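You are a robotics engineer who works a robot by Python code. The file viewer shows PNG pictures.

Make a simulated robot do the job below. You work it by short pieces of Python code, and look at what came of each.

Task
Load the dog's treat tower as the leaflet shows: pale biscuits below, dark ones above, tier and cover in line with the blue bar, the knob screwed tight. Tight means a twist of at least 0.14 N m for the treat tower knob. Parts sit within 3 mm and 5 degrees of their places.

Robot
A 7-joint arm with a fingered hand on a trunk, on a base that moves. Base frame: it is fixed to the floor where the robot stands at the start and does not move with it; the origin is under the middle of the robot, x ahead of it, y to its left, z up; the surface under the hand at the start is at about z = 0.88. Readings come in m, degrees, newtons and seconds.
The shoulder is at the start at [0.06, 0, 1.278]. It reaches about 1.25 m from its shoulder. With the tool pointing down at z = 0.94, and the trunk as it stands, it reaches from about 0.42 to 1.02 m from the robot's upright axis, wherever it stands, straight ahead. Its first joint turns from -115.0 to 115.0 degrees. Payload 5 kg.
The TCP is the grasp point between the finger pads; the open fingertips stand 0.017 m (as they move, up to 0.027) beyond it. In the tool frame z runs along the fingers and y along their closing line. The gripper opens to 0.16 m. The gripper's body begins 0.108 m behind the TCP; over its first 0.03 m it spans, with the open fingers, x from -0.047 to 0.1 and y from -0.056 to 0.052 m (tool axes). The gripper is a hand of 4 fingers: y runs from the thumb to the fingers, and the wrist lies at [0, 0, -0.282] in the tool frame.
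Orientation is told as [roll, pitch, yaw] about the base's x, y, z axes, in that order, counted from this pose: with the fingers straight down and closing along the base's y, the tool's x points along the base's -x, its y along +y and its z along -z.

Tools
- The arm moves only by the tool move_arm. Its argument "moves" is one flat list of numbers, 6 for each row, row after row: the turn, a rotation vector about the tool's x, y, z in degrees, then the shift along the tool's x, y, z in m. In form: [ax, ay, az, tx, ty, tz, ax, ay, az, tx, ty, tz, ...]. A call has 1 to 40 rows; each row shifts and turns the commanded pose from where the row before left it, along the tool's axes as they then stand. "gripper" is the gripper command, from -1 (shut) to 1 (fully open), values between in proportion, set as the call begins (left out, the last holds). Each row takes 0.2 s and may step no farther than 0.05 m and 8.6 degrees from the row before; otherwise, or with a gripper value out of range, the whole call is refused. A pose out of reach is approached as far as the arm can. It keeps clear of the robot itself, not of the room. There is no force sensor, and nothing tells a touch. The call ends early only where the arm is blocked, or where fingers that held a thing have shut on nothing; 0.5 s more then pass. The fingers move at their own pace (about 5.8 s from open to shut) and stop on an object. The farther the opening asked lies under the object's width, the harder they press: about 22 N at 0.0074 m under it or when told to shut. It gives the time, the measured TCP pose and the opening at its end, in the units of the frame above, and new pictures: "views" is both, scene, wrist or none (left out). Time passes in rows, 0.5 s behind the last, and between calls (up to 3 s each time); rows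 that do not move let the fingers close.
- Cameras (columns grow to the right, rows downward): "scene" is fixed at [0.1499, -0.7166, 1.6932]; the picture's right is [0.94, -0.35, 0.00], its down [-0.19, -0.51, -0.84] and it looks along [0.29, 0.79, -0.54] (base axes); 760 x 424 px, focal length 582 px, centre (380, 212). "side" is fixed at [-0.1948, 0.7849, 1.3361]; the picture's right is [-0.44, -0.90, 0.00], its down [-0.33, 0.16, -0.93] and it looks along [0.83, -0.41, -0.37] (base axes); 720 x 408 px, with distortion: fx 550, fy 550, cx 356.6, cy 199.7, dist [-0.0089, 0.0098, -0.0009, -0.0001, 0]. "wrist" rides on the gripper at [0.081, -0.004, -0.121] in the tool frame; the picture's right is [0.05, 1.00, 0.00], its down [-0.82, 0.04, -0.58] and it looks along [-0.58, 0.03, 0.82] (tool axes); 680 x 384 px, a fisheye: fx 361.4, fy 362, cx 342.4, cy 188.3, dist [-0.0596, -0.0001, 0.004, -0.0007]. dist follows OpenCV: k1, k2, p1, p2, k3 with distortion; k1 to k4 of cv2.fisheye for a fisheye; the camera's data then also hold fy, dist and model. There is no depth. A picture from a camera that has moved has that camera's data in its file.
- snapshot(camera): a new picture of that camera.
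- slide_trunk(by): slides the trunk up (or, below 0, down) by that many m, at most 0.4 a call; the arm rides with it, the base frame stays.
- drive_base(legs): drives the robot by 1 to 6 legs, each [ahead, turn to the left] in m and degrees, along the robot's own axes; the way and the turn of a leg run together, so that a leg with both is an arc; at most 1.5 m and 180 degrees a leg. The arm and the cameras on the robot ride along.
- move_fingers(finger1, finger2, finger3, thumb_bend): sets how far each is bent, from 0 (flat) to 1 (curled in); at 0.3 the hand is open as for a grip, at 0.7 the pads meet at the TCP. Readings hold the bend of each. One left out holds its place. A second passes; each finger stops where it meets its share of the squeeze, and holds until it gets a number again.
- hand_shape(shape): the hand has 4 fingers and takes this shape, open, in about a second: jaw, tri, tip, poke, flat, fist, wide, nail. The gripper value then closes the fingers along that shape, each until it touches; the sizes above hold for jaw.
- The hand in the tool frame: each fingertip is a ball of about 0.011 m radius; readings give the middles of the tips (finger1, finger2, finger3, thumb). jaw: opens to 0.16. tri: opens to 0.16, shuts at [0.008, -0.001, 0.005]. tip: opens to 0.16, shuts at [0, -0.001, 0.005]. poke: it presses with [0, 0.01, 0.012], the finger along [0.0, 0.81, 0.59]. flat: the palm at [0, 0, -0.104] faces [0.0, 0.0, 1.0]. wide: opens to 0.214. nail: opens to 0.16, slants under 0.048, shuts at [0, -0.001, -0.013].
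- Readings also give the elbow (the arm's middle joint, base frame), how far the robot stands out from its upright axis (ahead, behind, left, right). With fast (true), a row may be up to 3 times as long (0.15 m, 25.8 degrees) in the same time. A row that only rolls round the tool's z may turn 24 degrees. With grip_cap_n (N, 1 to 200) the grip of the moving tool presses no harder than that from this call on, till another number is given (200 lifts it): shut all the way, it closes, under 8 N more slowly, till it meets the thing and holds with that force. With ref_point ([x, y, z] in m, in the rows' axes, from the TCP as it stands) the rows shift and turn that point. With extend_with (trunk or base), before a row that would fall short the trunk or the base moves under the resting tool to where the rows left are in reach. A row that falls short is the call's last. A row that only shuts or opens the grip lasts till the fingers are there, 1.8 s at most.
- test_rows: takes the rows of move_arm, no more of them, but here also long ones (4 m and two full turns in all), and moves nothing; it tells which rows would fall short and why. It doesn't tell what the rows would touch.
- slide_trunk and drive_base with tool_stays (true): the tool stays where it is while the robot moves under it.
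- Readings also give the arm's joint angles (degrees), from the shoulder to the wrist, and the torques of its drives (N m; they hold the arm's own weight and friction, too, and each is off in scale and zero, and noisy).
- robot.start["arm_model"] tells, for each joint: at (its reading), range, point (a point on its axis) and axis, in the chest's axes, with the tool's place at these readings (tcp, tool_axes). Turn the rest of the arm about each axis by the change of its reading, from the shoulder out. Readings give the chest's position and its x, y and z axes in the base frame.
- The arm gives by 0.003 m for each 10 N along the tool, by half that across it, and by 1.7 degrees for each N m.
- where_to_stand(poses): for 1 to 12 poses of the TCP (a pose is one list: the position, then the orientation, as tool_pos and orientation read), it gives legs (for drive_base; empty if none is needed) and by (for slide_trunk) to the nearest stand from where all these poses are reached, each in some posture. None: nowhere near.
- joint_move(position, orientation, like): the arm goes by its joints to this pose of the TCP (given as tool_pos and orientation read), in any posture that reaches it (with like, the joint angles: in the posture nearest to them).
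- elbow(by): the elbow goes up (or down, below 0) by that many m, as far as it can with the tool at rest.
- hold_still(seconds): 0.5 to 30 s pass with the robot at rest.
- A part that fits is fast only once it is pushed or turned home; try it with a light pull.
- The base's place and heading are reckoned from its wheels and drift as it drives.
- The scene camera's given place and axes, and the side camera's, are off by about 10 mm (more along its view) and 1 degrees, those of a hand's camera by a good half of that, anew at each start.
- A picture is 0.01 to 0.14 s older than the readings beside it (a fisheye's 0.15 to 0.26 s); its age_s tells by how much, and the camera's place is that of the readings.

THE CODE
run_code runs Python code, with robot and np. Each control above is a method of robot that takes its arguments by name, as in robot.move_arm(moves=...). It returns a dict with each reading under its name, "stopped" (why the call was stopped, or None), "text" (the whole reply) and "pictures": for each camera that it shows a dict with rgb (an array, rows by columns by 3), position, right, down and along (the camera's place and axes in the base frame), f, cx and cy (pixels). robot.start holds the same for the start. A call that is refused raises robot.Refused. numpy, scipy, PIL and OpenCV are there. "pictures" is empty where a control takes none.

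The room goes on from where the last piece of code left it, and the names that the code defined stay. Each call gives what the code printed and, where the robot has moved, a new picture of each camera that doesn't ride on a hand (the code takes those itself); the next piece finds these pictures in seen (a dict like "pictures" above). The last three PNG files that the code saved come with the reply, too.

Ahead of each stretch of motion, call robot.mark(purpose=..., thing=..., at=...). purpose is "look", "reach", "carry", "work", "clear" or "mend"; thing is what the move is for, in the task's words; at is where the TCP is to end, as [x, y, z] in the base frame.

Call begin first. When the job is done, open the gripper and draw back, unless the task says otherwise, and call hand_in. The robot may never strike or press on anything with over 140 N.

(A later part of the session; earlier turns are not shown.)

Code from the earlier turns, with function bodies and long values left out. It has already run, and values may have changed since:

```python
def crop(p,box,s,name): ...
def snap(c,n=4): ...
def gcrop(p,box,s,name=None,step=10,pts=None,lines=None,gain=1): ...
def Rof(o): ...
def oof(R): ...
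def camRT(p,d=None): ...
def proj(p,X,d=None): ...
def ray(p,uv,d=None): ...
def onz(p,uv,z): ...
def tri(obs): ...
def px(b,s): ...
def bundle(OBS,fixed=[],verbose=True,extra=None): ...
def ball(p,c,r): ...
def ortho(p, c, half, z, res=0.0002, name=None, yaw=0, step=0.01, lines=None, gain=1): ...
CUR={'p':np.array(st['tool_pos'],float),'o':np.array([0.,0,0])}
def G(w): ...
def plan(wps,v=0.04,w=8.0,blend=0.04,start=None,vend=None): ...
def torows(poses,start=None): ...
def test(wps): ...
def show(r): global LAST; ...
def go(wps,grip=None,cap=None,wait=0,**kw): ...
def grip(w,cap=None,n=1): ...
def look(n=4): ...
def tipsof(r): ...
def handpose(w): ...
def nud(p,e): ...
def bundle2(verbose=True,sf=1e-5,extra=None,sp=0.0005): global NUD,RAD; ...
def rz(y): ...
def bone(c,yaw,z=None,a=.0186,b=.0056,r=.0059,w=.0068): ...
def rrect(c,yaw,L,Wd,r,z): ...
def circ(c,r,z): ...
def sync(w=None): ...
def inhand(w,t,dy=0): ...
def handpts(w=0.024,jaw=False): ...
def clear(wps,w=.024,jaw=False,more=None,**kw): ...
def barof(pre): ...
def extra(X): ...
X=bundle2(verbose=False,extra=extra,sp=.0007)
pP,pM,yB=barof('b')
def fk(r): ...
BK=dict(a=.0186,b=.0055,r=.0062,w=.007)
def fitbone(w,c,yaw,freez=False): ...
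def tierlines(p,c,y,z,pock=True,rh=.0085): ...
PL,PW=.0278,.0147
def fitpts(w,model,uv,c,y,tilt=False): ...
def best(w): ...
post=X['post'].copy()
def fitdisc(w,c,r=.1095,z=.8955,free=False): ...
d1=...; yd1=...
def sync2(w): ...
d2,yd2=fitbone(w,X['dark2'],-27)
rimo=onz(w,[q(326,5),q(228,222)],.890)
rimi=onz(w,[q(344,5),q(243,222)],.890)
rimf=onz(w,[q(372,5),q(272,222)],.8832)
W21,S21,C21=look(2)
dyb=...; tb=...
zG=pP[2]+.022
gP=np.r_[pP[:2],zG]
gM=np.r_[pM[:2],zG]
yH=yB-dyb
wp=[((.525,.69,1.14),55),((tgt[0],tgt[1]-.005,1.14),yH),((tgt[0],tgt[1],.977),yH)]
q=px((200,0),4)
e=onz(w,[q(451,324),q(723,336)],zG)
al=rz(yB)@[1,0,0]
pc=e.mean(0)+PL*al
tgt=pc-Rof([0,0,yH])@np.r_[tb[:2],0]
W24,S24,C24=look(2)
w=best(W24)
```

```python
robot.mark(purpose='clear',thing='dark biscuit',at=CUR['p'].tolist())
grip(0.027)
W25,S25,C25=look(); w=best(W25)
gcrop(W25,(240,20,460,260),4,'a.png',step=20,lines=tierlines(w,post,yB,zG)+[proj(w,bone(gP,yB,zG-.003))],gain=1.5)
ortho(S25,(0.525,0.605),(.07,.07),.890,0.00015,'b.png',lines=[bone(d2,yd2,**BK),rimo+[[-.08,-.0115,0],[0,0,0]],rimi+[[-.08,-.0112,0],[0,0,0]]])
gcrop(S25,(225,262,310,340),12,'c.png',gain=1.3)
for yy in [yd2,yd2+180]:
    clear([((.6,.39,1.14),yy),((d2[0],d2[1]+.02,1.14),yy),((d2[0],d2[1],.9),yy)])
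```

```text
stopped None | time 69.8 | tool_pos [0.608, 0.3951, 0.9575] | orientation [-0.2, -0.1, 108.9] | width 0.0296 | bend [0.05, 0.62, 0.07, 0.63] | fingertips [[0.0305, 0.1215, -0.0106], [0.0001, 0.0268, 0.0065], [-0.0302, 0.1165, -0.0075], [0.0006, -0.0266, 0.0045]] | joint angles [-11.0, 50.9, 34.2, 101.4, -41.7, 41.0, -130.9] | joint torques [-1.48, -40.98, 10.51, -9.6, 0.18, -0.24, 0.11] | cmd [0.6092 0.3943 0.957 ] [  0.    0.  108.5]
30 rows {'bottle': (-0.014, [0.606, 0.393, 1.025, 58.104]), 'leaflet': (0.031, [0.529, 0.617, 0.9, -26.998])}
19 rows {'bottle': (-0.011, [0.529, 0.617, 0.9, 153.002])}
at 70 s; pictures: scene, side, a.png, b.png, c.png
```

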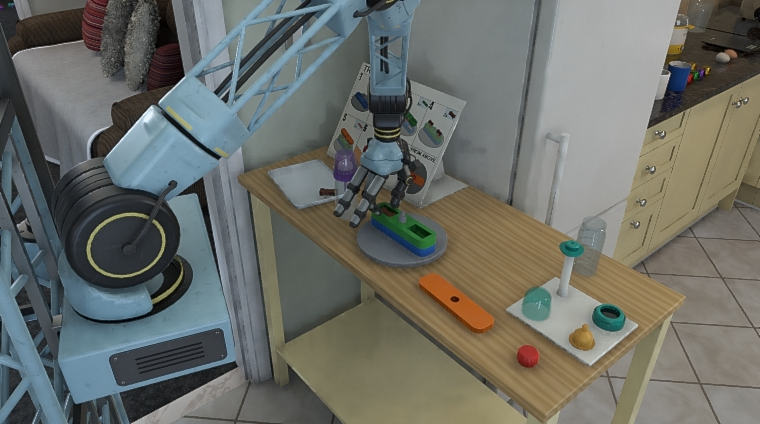

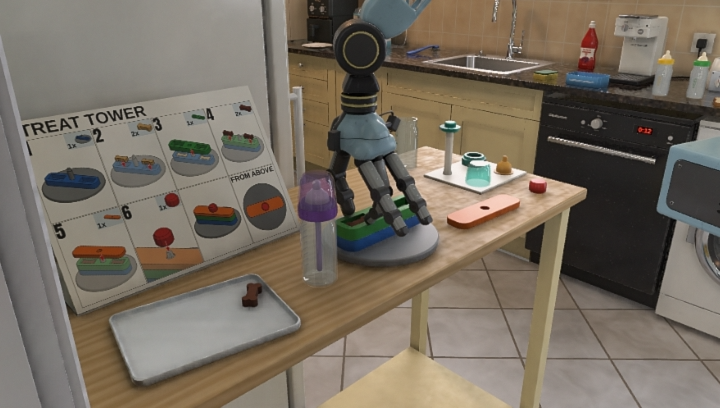

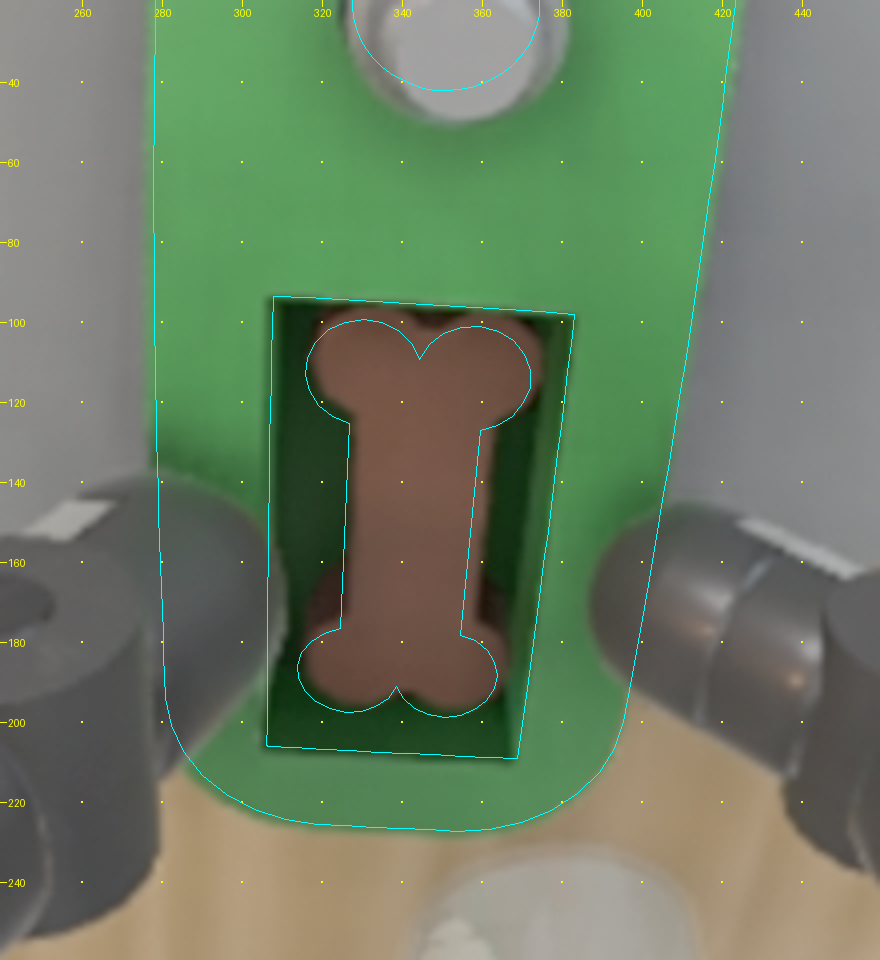

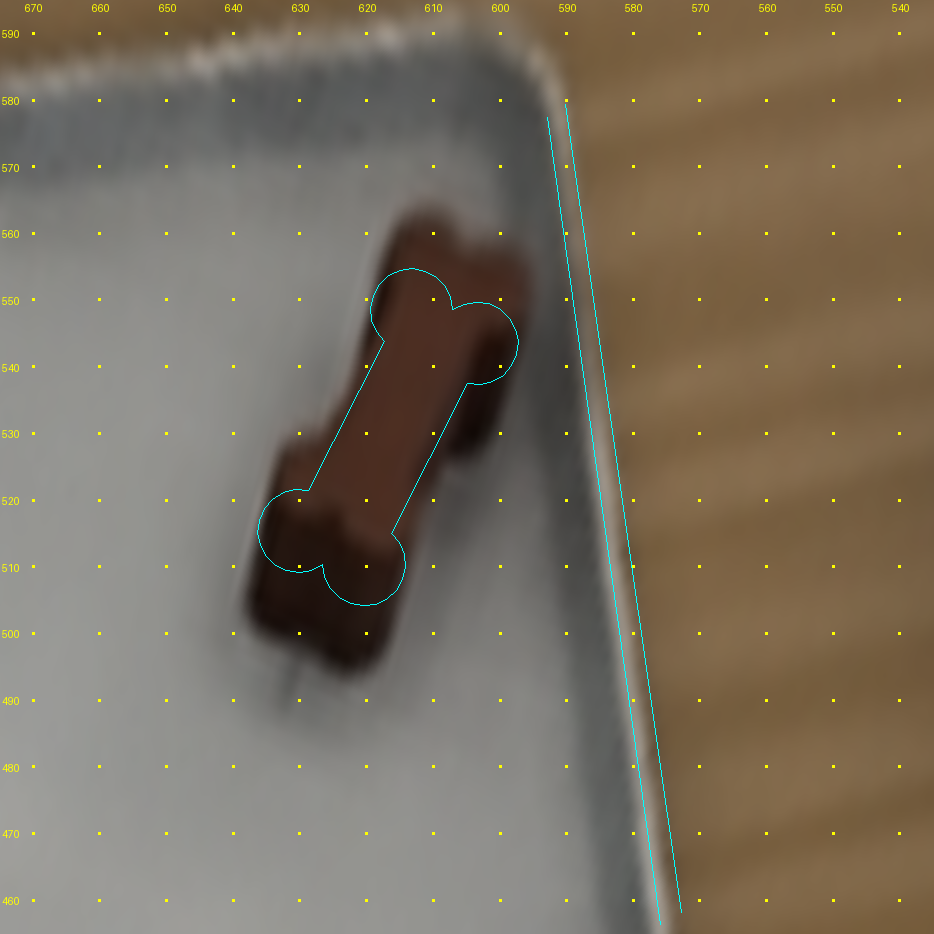

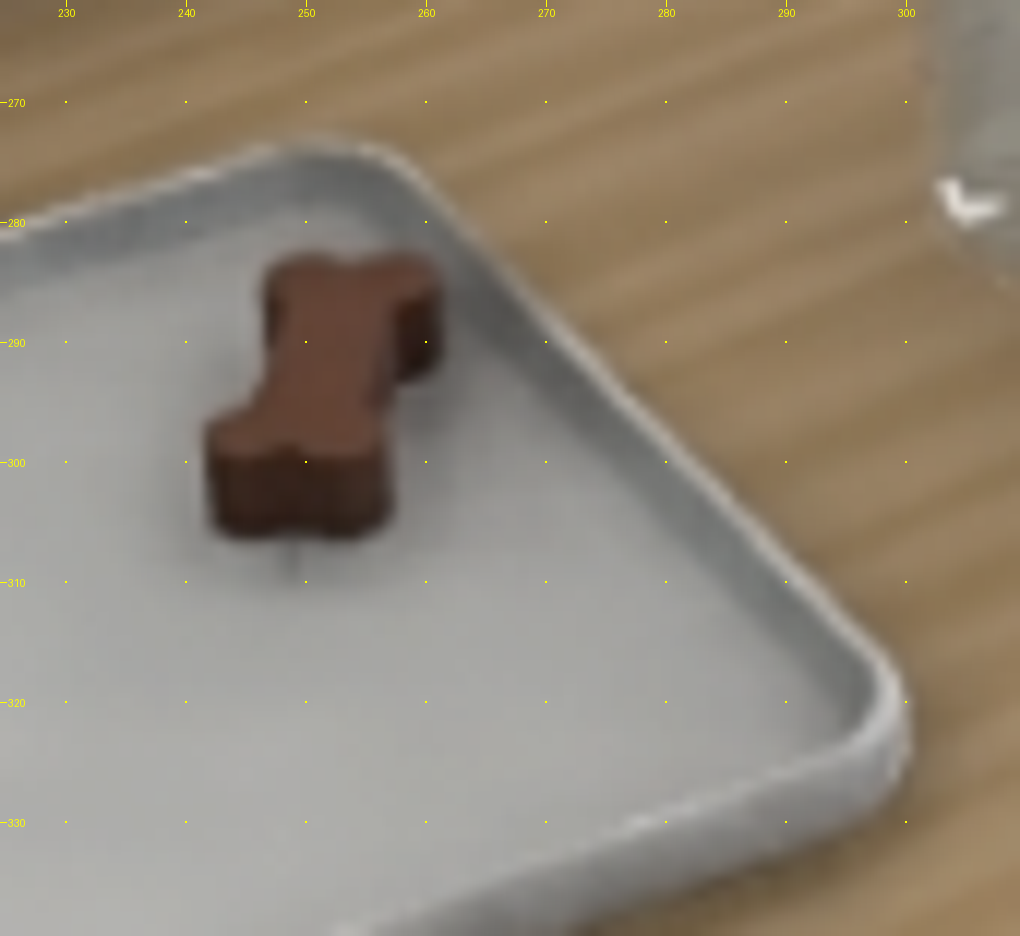

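```python
robot.mark(purpose='reach',thing='dark biscuit',at=[d2[0],d2[1],.902])
wp=[((.609,.392,1.07),yH),((.605,.40,1.14),100),((d2[0]-.005,d2[1]+.015,1.14),-15),((d2[0]-.002,d2[1]+.008,1.04),yd2),((d2[0],d2[1],.94),yd2)]
clear(wp+[((d2[0],d2[1],.9),yd2)],blend=.05)
if clear(wp,blend=.05)>.015:
    go(wp,blend=.05,v=.04,grip=.02)
    W26,S26,C26=look(); w=best(W26); print(handpose(w)[1])
    d2,yd2=fitbone(w,d2,yd2); print(d2,yd2)
    gcrop(W26,(0,0,680,384),2,'a.png',step=50,lines=[proj(w,bone(d2,yd2))],gain=1.3)
    gcrop(S26,(150,100,380,340),4.5,'b.png',step=20,gain=1.3)
```

```text
26 rows {'bottle': (0.017, [0.529, 0.617, 0.9, -26.998]), 'leaflet': (0.031, [0.529, 0.617, 0.9, -26.998])}
25 rows {'bottle': (0.017, [0.529, 0.617, 0.94, -26.998]), 'leaflet': (0.05, [0.529, 0.617, 0.94, -26.998])}
stopped stopped in row 6: the held thing left the tool; the commanded pose is now the measured one | time 71.4 | tool_pos [0.6022, 0.4027, 1.1209] | orientation [0.0, -0.5, 100.3] | width 0.02 | bend [0.02, 0.65, 0.02, 0.65] | fingertips [[0.0308, 0.1241, -0.0137], [-0.0001, 0.021, 0.0066], [-0.0297, 0.1242, -0.0154], [0.0003, -0.0226, 0.0046]] | joint angles [-6.7, 38.8, 41.5, 99.5, -30.7, 53.3, -129.6] | joint torques [-0.95, -36.92, 10.93, -11.99, 0.5, -0.01, 0.12] | cmd [0.5294 0.6168 0.94  ] [  0.   0. -27.]
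time: 71.4
tool_pos: [0.6022, 0.4027, 1.1209]
orientation: [0.0, -0.5, 100.3]
width: 0.02
shape: tip
bend: [0.02, 0.65, 0.02, 0.65]
fingertips: [[0.0308, 0.1241, -0.0137], [-0.0001, 0.021, 0.0066], [-0.0297, 0.1242, -0.0154], [0.0003, -0.0226, 0.0046]]
joint angles: [-6.7, 38.8, 41.5, 99.5, -30.7, 53.3, -129.6]
joint torques: [-0.95, -36.92, 10.93, -11.99, 0.5, -0.01, 0.12]
elbow: [0.395, 0.0688, 1.6442]
joints allow a turn about the tool's z of: [360.0, -70.0]
trunk travel left (down, up): [-0.633, 0.357]
robot x, y, heading: [-0.0032, -0.0012, 0.1]
stands out: [0.683, 0.31, 0.468, 0.35]
chest position: [0.0008, 0.0001, 1.2775]
chest axes: [[1.0, 0.0, -0.0004], [0.0, 1.0, -0.0002], [0.0004, 0.0002, 1.0]]
stopped in row 6: the held thing left the tool; the commanded pose is now the measured one
[0.60319356 0.40276936 1.12077002]
[0.54018456 0.63006918 0.89518779] -64.34546570250129
at 71 s; pictures: scene, side, a.png, b.png
```

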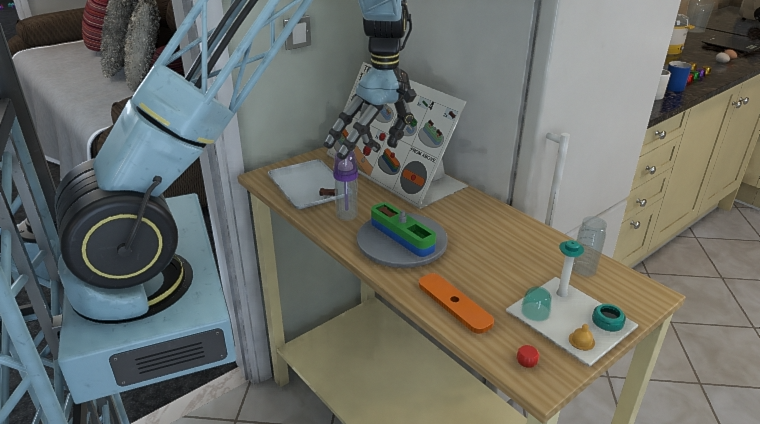

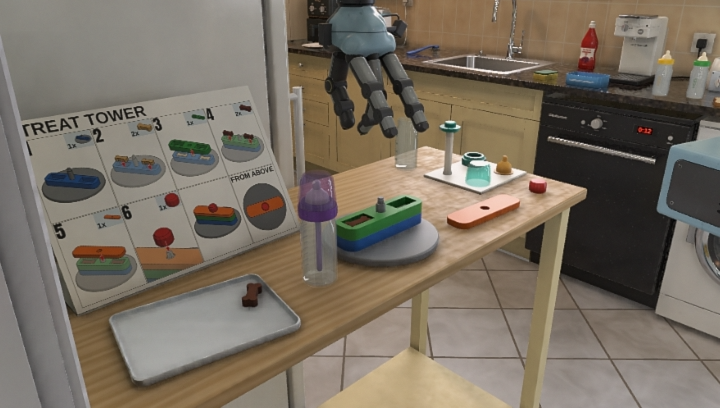

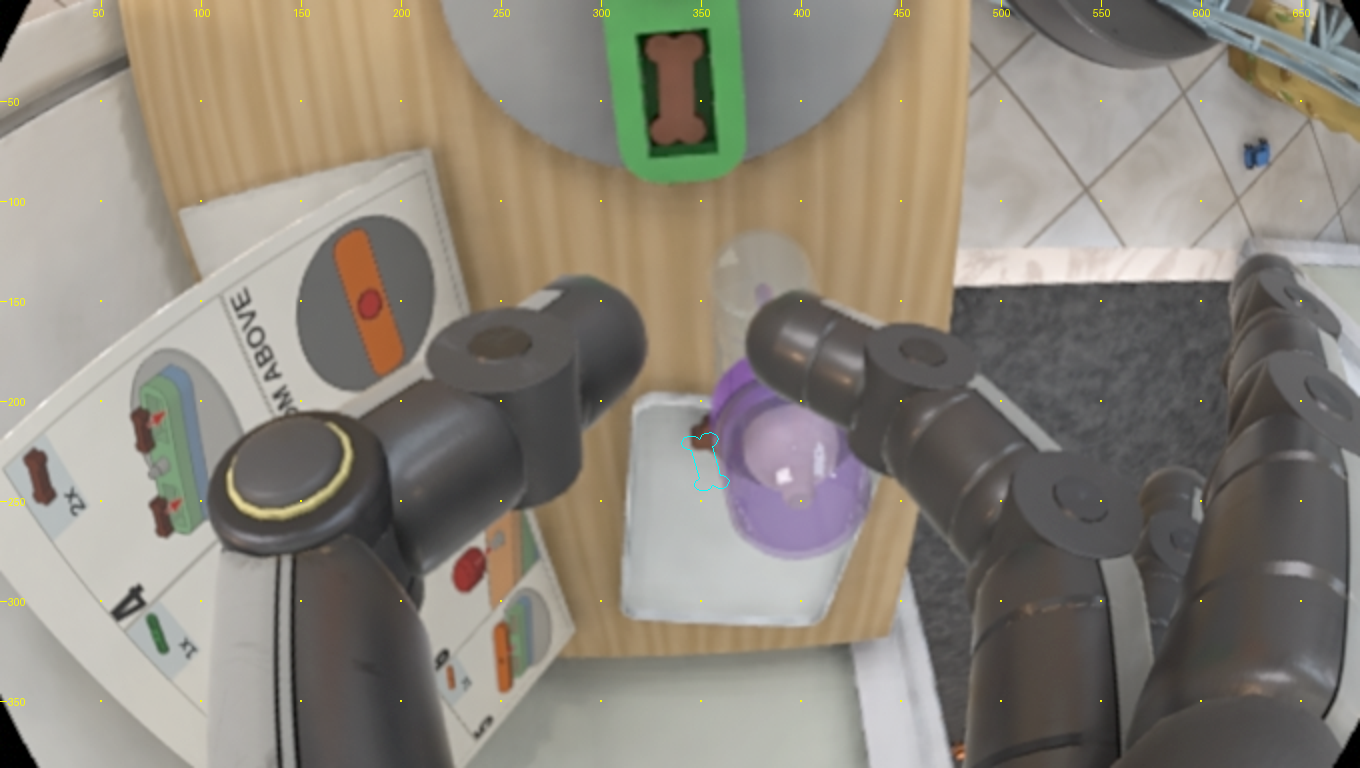

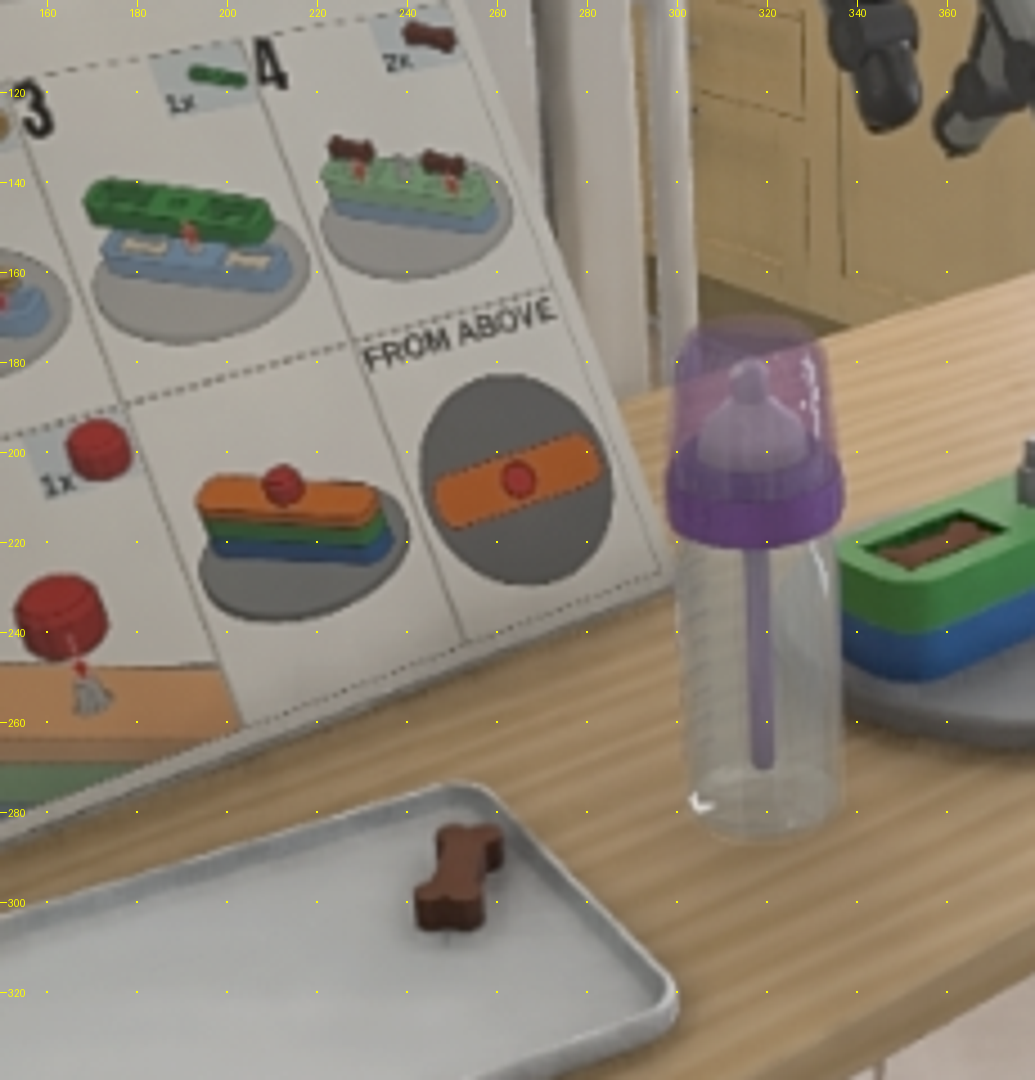

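```python
def go(wps,grip=None,cap=None,wait=0,**kw):
    poses=plan(wps,**kw); a={}
    if grip is not None: a['gripper']=G(grip)
    if cap is not None: a['grip_cap_n']=cap
    r=robot.move_arm(moves=torows(poses)+[0.]*6*wait,**a)
    CUR['p']=poses[-1][:3].copy(); CUR['o']=poses[-1][3:].copy(); show(r)
    if r['stopped']:
        CUR['p']=np.array(r['tool_pos']); CUR['o']=np.array(r['orientation']); raise RuntimeError(r['stopped'])
    return r
CUR['p']=handpose(w)[1].copy(); CUR['o']=oof(handpose(w)[0])
d2=np.array([0.5294,0.6168,0.8952]); yd2=-27.
wp=[((.59,.44,1.14),80),((d2[0]-.005,d2[1]+.015,1.14),-15),((d2[0]-.002,d2[1]+.008,1.04),yd2),((d2[0],d2[1],.94),yd2)]
if clear(wp,blend=.05)>.015:
    go(wp,blend=.05,v=.04)
    W26,S26,C26=look(); w=best(W26); print(handpose(w)[1])
    d2n,yd2n=fitbone(w,d2,yd2); print(d2n,yd2n)
    gcrop(W26,(0,0,680,384),2,'a.png',step=50,lines=[proj(w,bone(d2n,yd2n))],gain=1.3)
    gcrop(S26,(150,100,380,340),4.5,'b.png',step=20,gain=1.3)
```

```text
21 rows {'bottle': (0.017, [0.529, 0.617, 0.94, -27.0]), 'leaflet': (0.05, [0.529, 0.617, 0.94, -27.0])}
stopped None | time 76.1 | tool_pos [0.5283, 0.6178, 0.9395] | orientation [-0.2, 0.1, -26.8] | width 0.0199 | bend [0.02, 0.65, 0.02, 0.65] | fingertips [[0.0301, 0.1236, -0.0148], [-0.0001, 0.021, 0.0066], [-0.0297, 0.1242, -0.0154], [0.0003, -0.0226, 0.0046]] | joint angles [-46.7, 55.0, 9.6, 82.8, -11.6, 43.3, -2.4] | joint torques [-0.84, -47.84, 4.55, -11.68, 0.25, -0.36, 0.12] | cmd [0.5294 0.6168 0.94  ] [  0.   0. -27.]
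[0.52881644 0.61776637 0.93927235]
[0.52984653 0.61765828 0.8952    ] -26.823169920578195
at 76 s; pictures: scene, side, a.png, b.png
```

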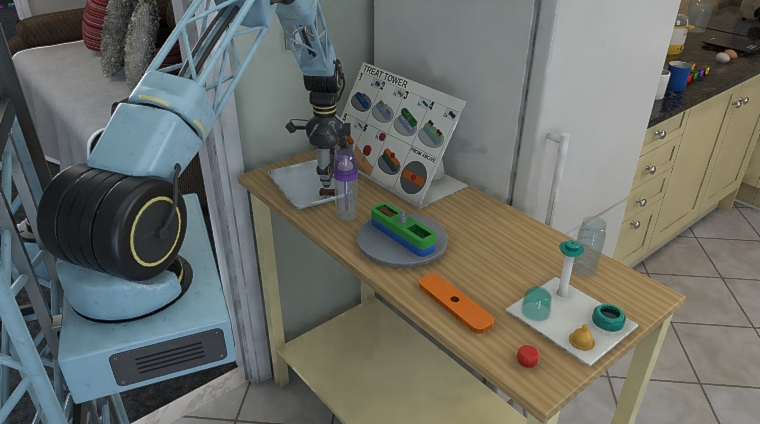

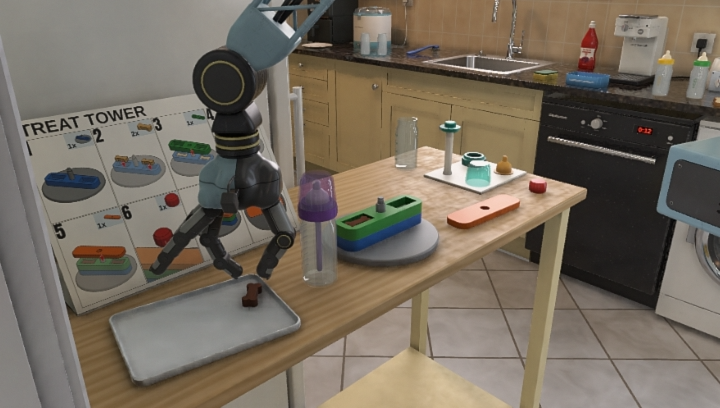

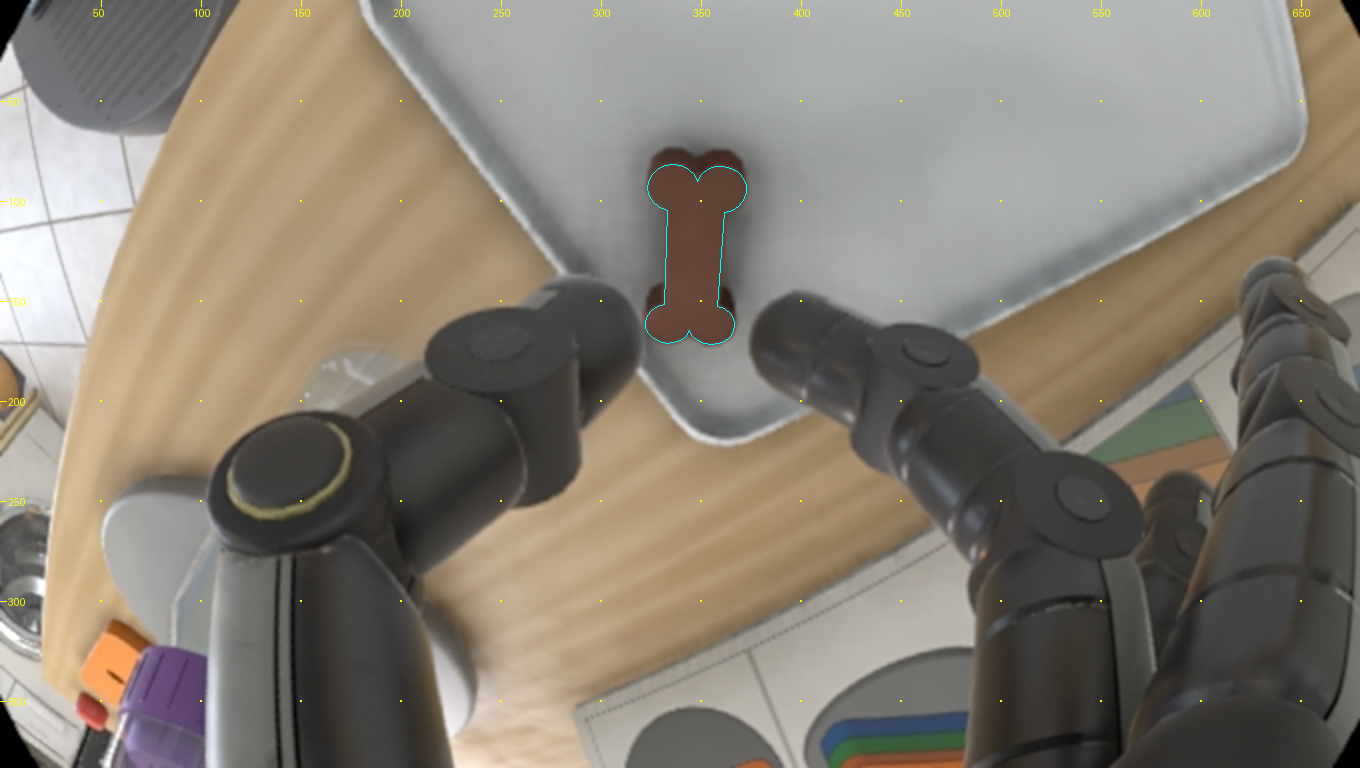

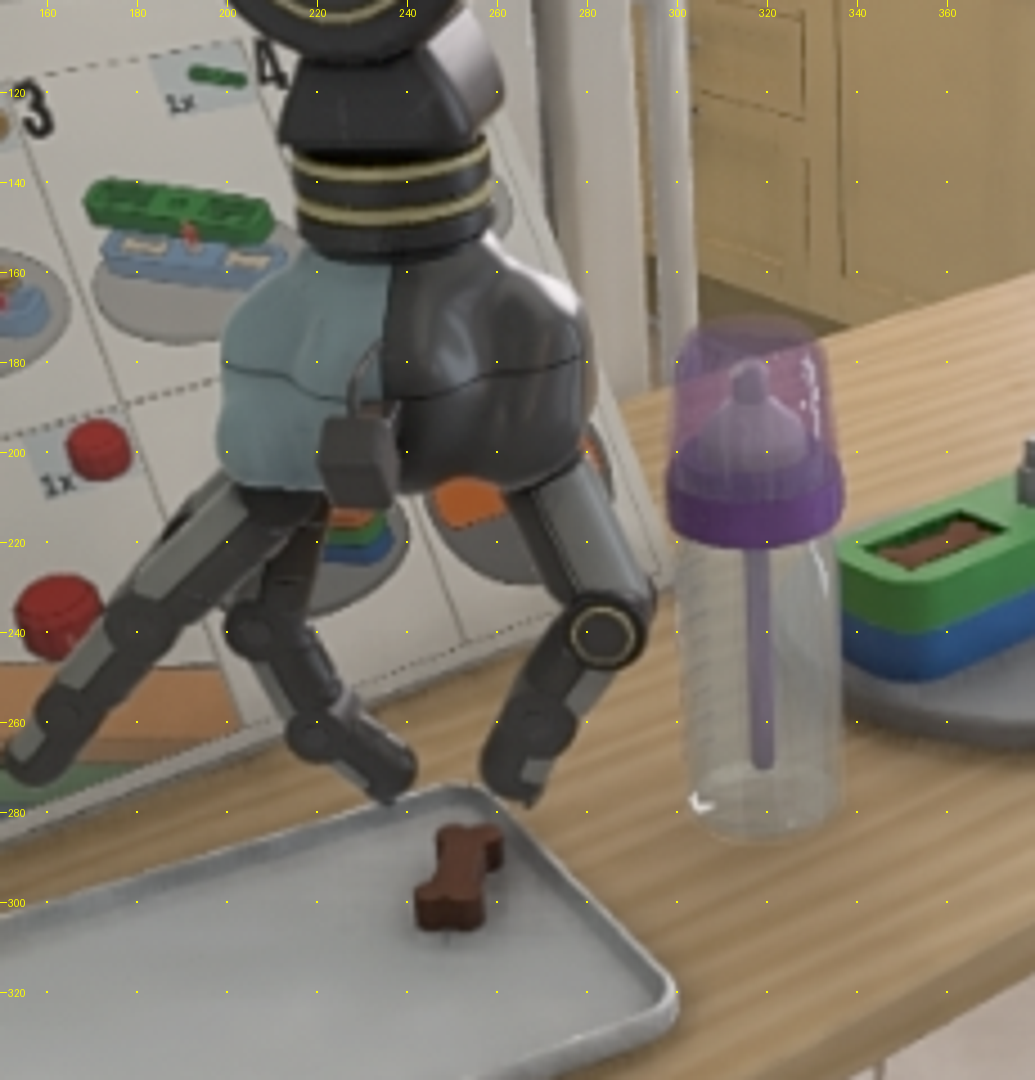

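```python
sync2(w); d2,yd2=d2n,yd2n; R=Rof([0,0,yd2])
a=d2+R@[.001,.0005,0]; b=d2+R@[.001,.0025,0]
go([((a[0],a[1],.909),yd2),((b[0],b[1],.9007),yd2)],v=.014,blend=.002)
W27,S27,C27=look(2); w=best(W27); print(handpose(w)[1])
gcrop(W27,(180,40,480,260),4,'a.png',lines=[proj(w,bone(d2,yd2))],gain=1.5)
gcrop(S27,(210,250,320,340),10,'b.png',gain=1.4)
```

```text
sync d [-0.6  1.  -0.7] [-0.13  0.1   0.23]
stopped None | time 77.4 | tool_pos [0.5319, 0.6189, 0.9033] | orientation [0.0, 0.1, -26.8] | width 0.02 | bend [0.02, 0.65, 0.02, 0.65] | fingertips [[0.0301, 0.1236, -0.0148], [-0.0001, 0.021, 0.0066], [-0.0297, 0.1242, -0.0154], [0.0003, -0.0226, 0.0046]] | joint angles [-46.8, 58.1, 9.3, 81.8, -12.0, 40.8, -2.4] | joint torques [-1.19, -46.56, 3.61, -10.89, 0.16, -0.24, 0.14] | cmd [0.5301 0.6203 0.9007] [  0.    0.  -26.8]
[0.53170877 0.61922483 0.90299209]
at 77 s; pictures: scene, side, a.png, b.png
```

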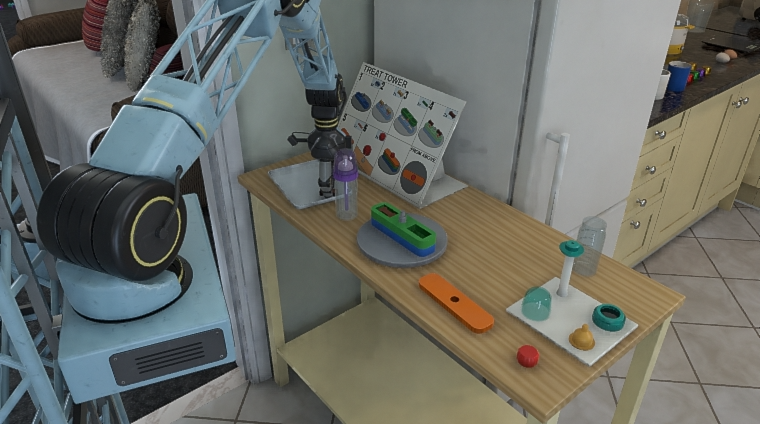

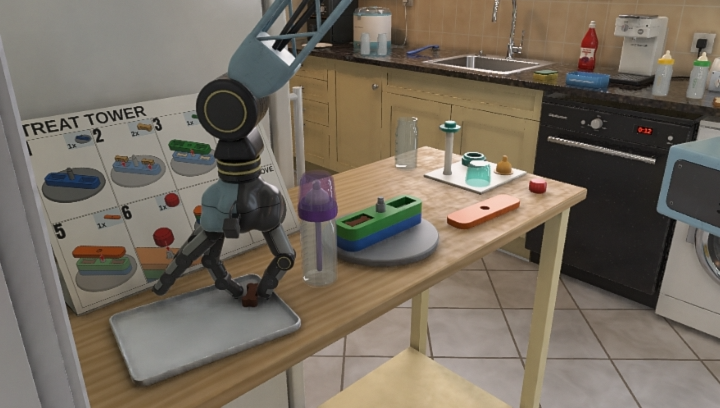

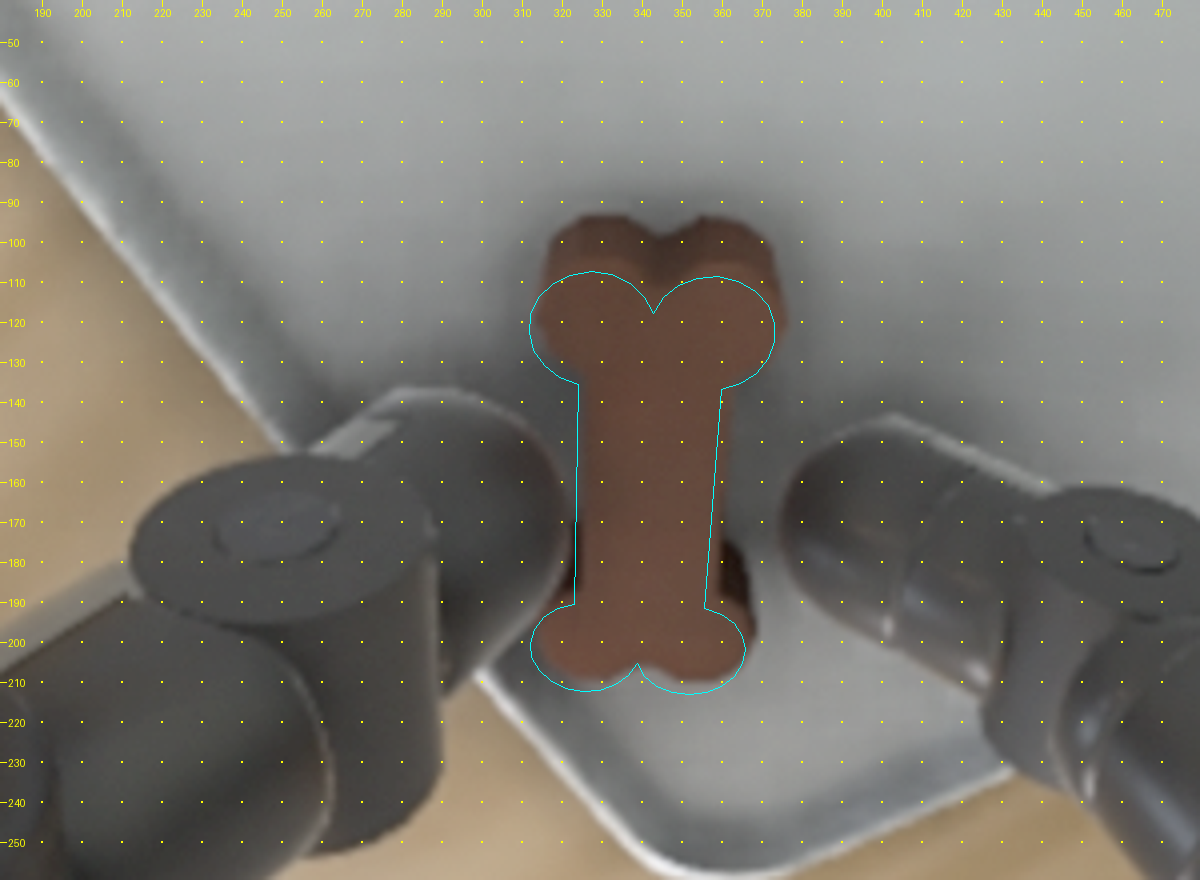

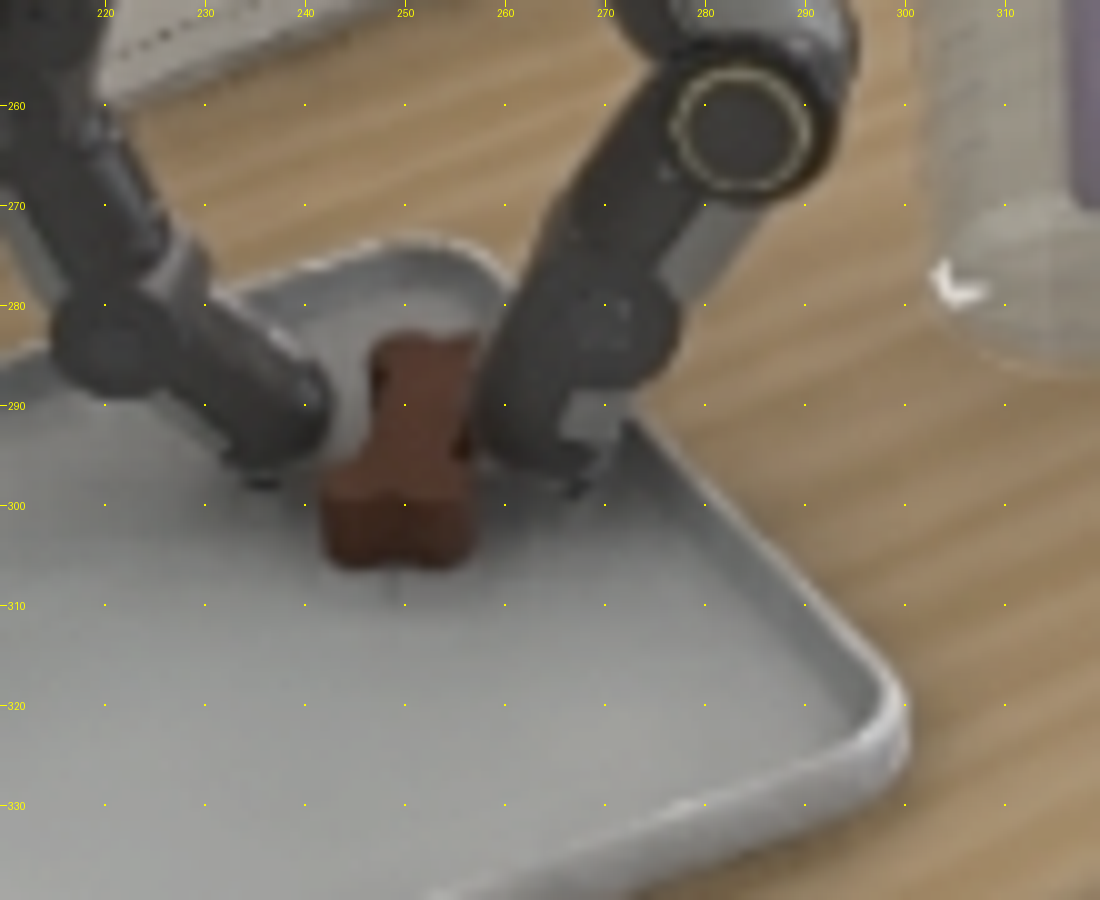

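```python
grip(0,cap=5)
if .008<LAST['width']<.015:
    robot.mark(purpose='carry',thing='dark biscuit',at=[pM[0],pM[1],.958])
    go([((b[0]-.001,b[1]+.003,.95),yd2)],v=.018)
    W28,S28,C28=look(2); w=best(W28)
    cb,yb=fitbone(w,*inhand(w,[.002,0,.0075])); R,t=handpose(w); tb=R.T@(cb-t); dyb=yb-oof(R)[2]; print(tb,dyb)
    gcrop(W28,(180,60,480,260),4,'a.png',lines=[proj(w,bone(cb,yb))],gain=1.5)
    gcrop(S28,(200,230,310,320),8,'b.png',gain=1.4,lines=[proj(S28,bone(cb,yb))])
```

```text
stopped None | time 78.7 | tool_pos [0.5318, 0.6184, 0.903] | orientation [-0.1, 0.0, -26.8] | width 0.0115 | bend [0.11, 0.67, 0.11, 0.67] | fingertips [[0.0298, 0.1143, -0.0063], [0.0007, 0.0161, 0.0061], [-0.0302, 0.1143, -0.0071], [-0.0005, -0.0164, 0.0039]] | joint angles [-46.8, 58.1, 9.3, 81.9, -12.0, 40.8, -2.4] | joint torques [-1.31, -46.39, 4.23, -11.48, 0.36, -0.6, 0.18] | cmd [0.5301 0.6203 0.9007] [  0.    0.  -26.8]
stopped None | time 80.0 | tool_pos [0.5284, 0.6232, 0.9517] | orientation [0.1, 0.0, -26.8] | width 0.0109 | bend [0.23, 0.67, 0.23, 0.67] | fingertips [[0.0297, 0.1, 0.0028], [0.0007, 0.0161, 0.0061], [-0.0296, 0.0996, 0.001], [-0.0005, -0.0164, 0.0039]] | joint angles [-46.7, 54.3, 9.9, 82.5, -11.5, 43.9, -2.4] | joint torques [-1.17, -46.98, 4.32, -12.81, 0.4, -0.22, 0.11] | cmd [0.5291 0.6233 0.95  ] [  0.    0.  -26.8]
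[0.00047149 0.00105778 0.00750153] 0.23410129552418724
at 80 s; pictures: scene, side, a.png, b.png
```

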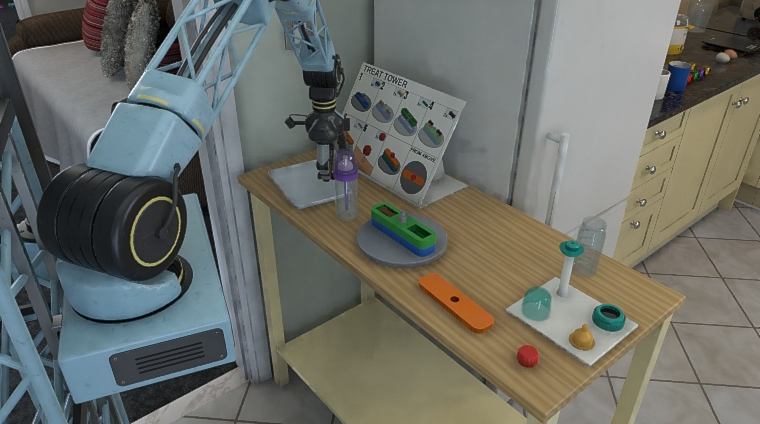

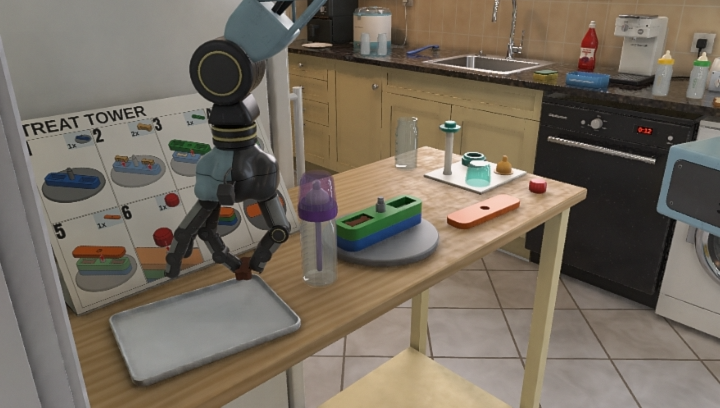

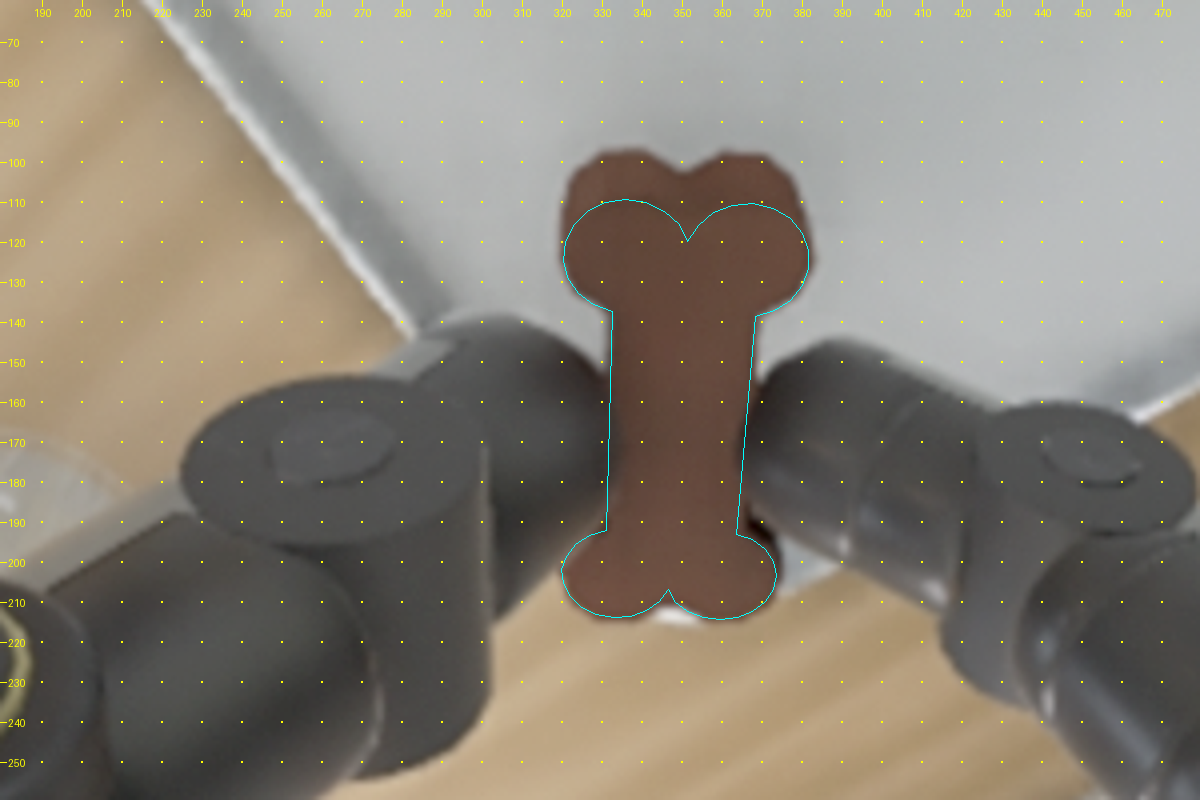

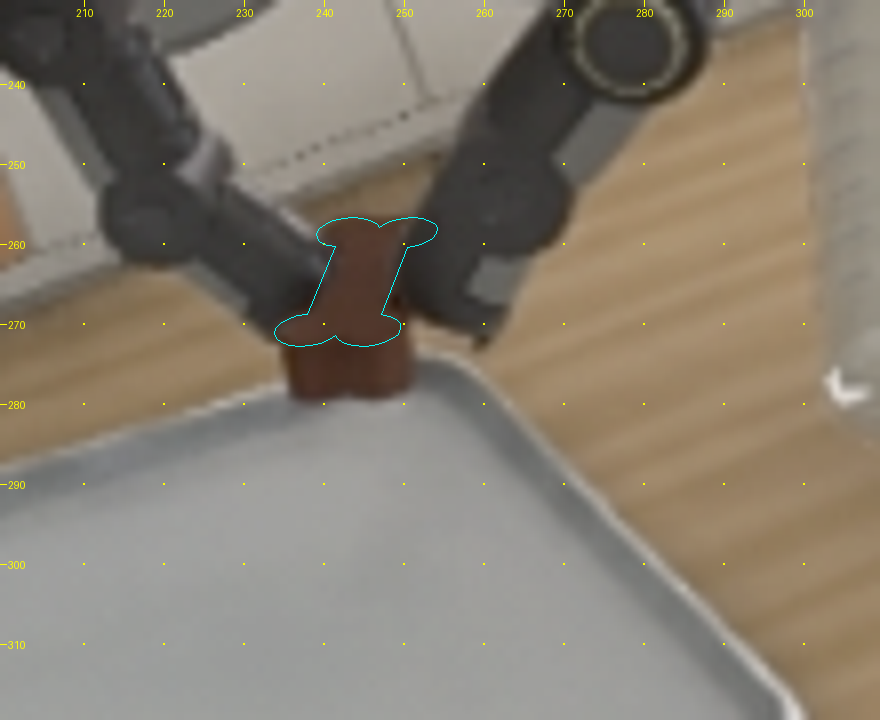

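```python
yH=yB-180-dyb
tgt=gM-Rof([0,0,yH])@np.r_[tb[:2],0]
wp=[((.525,.635,1.07),yd2),((.528,.625,1.14),-32),((.635,.32,1.14),yH),((tgt[0],tgt[1],1.03),yH),((tgt[0],tgt[1],.977),yH)]
if clear(wp,blend=.06)>.02:
    go(wp,blend=.06,v=.035)
    W29,S29,C29=look(); w=best(W29); print(handpose(w)[1])
    gcrop(W29,(200,0,500,260),4,'a.png',step=20,lines=tierlines(w,post,yB,zG)+[proj(w,bone(*inhand(w,tb,dyb))),proj(w,bone(*inhand(w,tb,dyb),zG))],gain=1.3)
```

```text
18 rows {'bottle': (0.025, [0.529, 0.624, 0.956, -26.823]), 'leaflet': (0.057, [0.529, 0.624, 0.956, -26.823])}
stopped None | time 84.7 | tool_pos [0.6428, 0.2853, 0.978] | orientation [0.1, 0.0, -72.8] | width 0.0108 | bend [0.23, 0.67, 0.23, 0.67] | fingertips [[0.0297, 0.1, 0.0028], [0.0007, 0.0161, 0.0061], [-0.0301, 0.0996, 0.0023], [-0.0005, -0.0164, 0.0039]] | joint angles [-26.4, 41.4, -0.5, 105.9, 0.7, 32.6, 8.2] | joint torques [-0.5, -39.97, 1.1, -9.99, 0.21, -0.34, 0.23] | cmd [0.644  0.2849 0.977 ] [  0.    0.  -72.6]
[0.64309785 0.28486818 0.97705876]
at 85 s; pictures: scene, side, a.png
```

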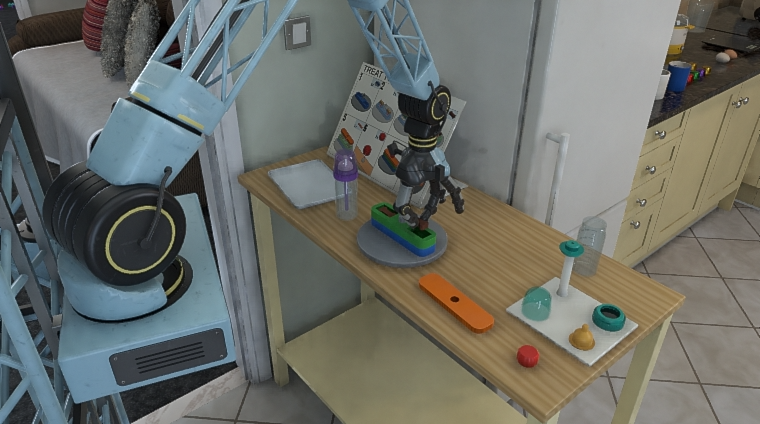

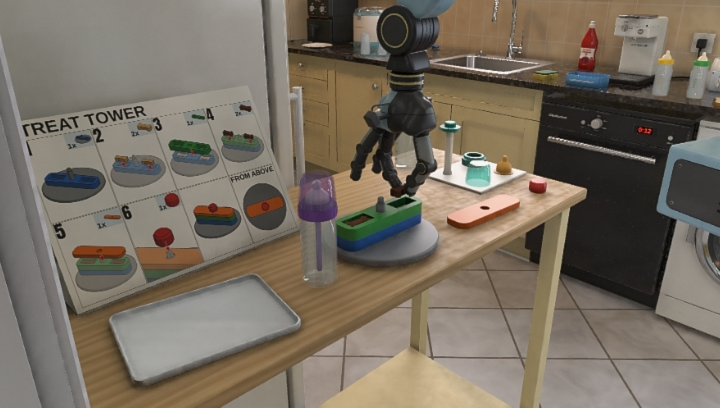

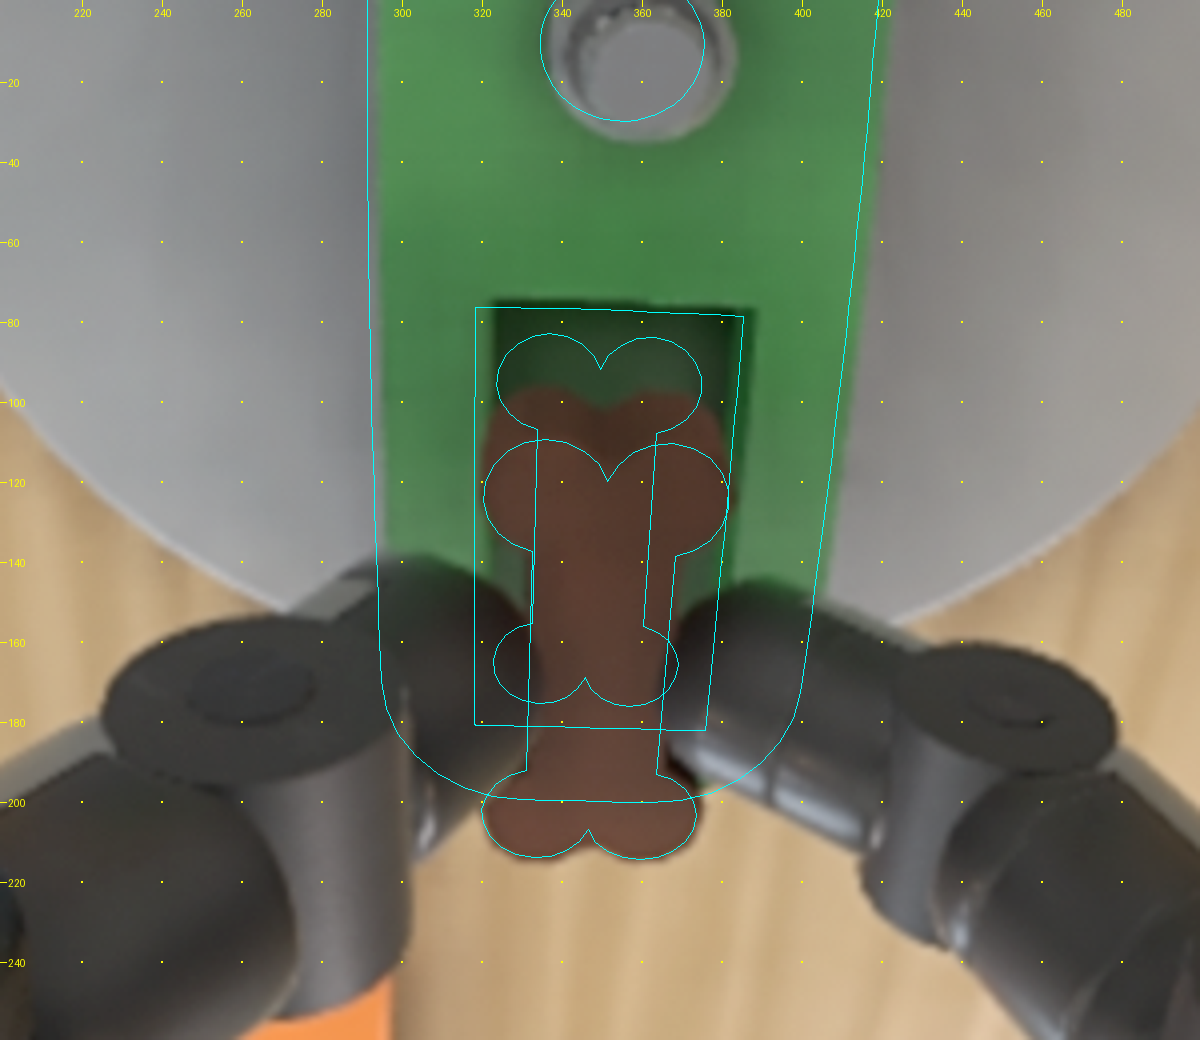

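```python
sync2(w)
q=px((200,0),4)
e=onz(w,[q(491,299),q(757,309)],zG); pc=e.mean(0)-PL*al; print(e,pc,np.linalg.norm(e[0]-e[1]))
postF=onz(w,q(648,76),.9655); print('post from this side',postF)
tgt=pc-Rof([0,0,yH])@np.r_[tb[:2],0]
go([((tgt[0]-.0003,tgt[1]-.0001,zG+.0183),yH)],v=.015)
W30,S30,C30=look(2); w=best(W30); print(handpose(w)[1])
gcrop(W30,(240,60,460,260),4,'a.png',step=20,gain=1.7)
```

```text
sync d [-0.9 -0.   0.1] [ 0.15  0.04 -0.2 ]
[[0.62371276 0.30909337 0.93917643]
 [0.65157604 0.31798897 0.93917643]] [0.6460734  0.28704982 0.93917643] 0.029248824740695154
post from this side [0.62830048 0.34176256 0.9655    ]
stopped None | time 85.5 | tool_pos [0.6461, 0.2852, 0.959] | orientation [0.1, 0.0, -72.8] | width 0.0109 | bend [0.23, 0.67, 0.23, 0.67] | fingertips [[0.0297, 0.1, 0.0028], [0.0007, 0.0161, 0.0061], [-0.0301, 0.0996, 0.0023], [-0.0005, -0.0164, 0.0039]] | joint angles [-26.3, 43.3, -0.5, 105.2, 0.7, 31.3, 8.1] | joint torques [0.5, -40.23, 1.48, -9.94, 0.24, -0.42, 0.08] | cmd [0.6449 0.2862 0.9575] [  0.    0.  -72.6]
[0.64637917 0.28554921 0.95855388]
at 85 s; pictures: scene, side, a.png
```

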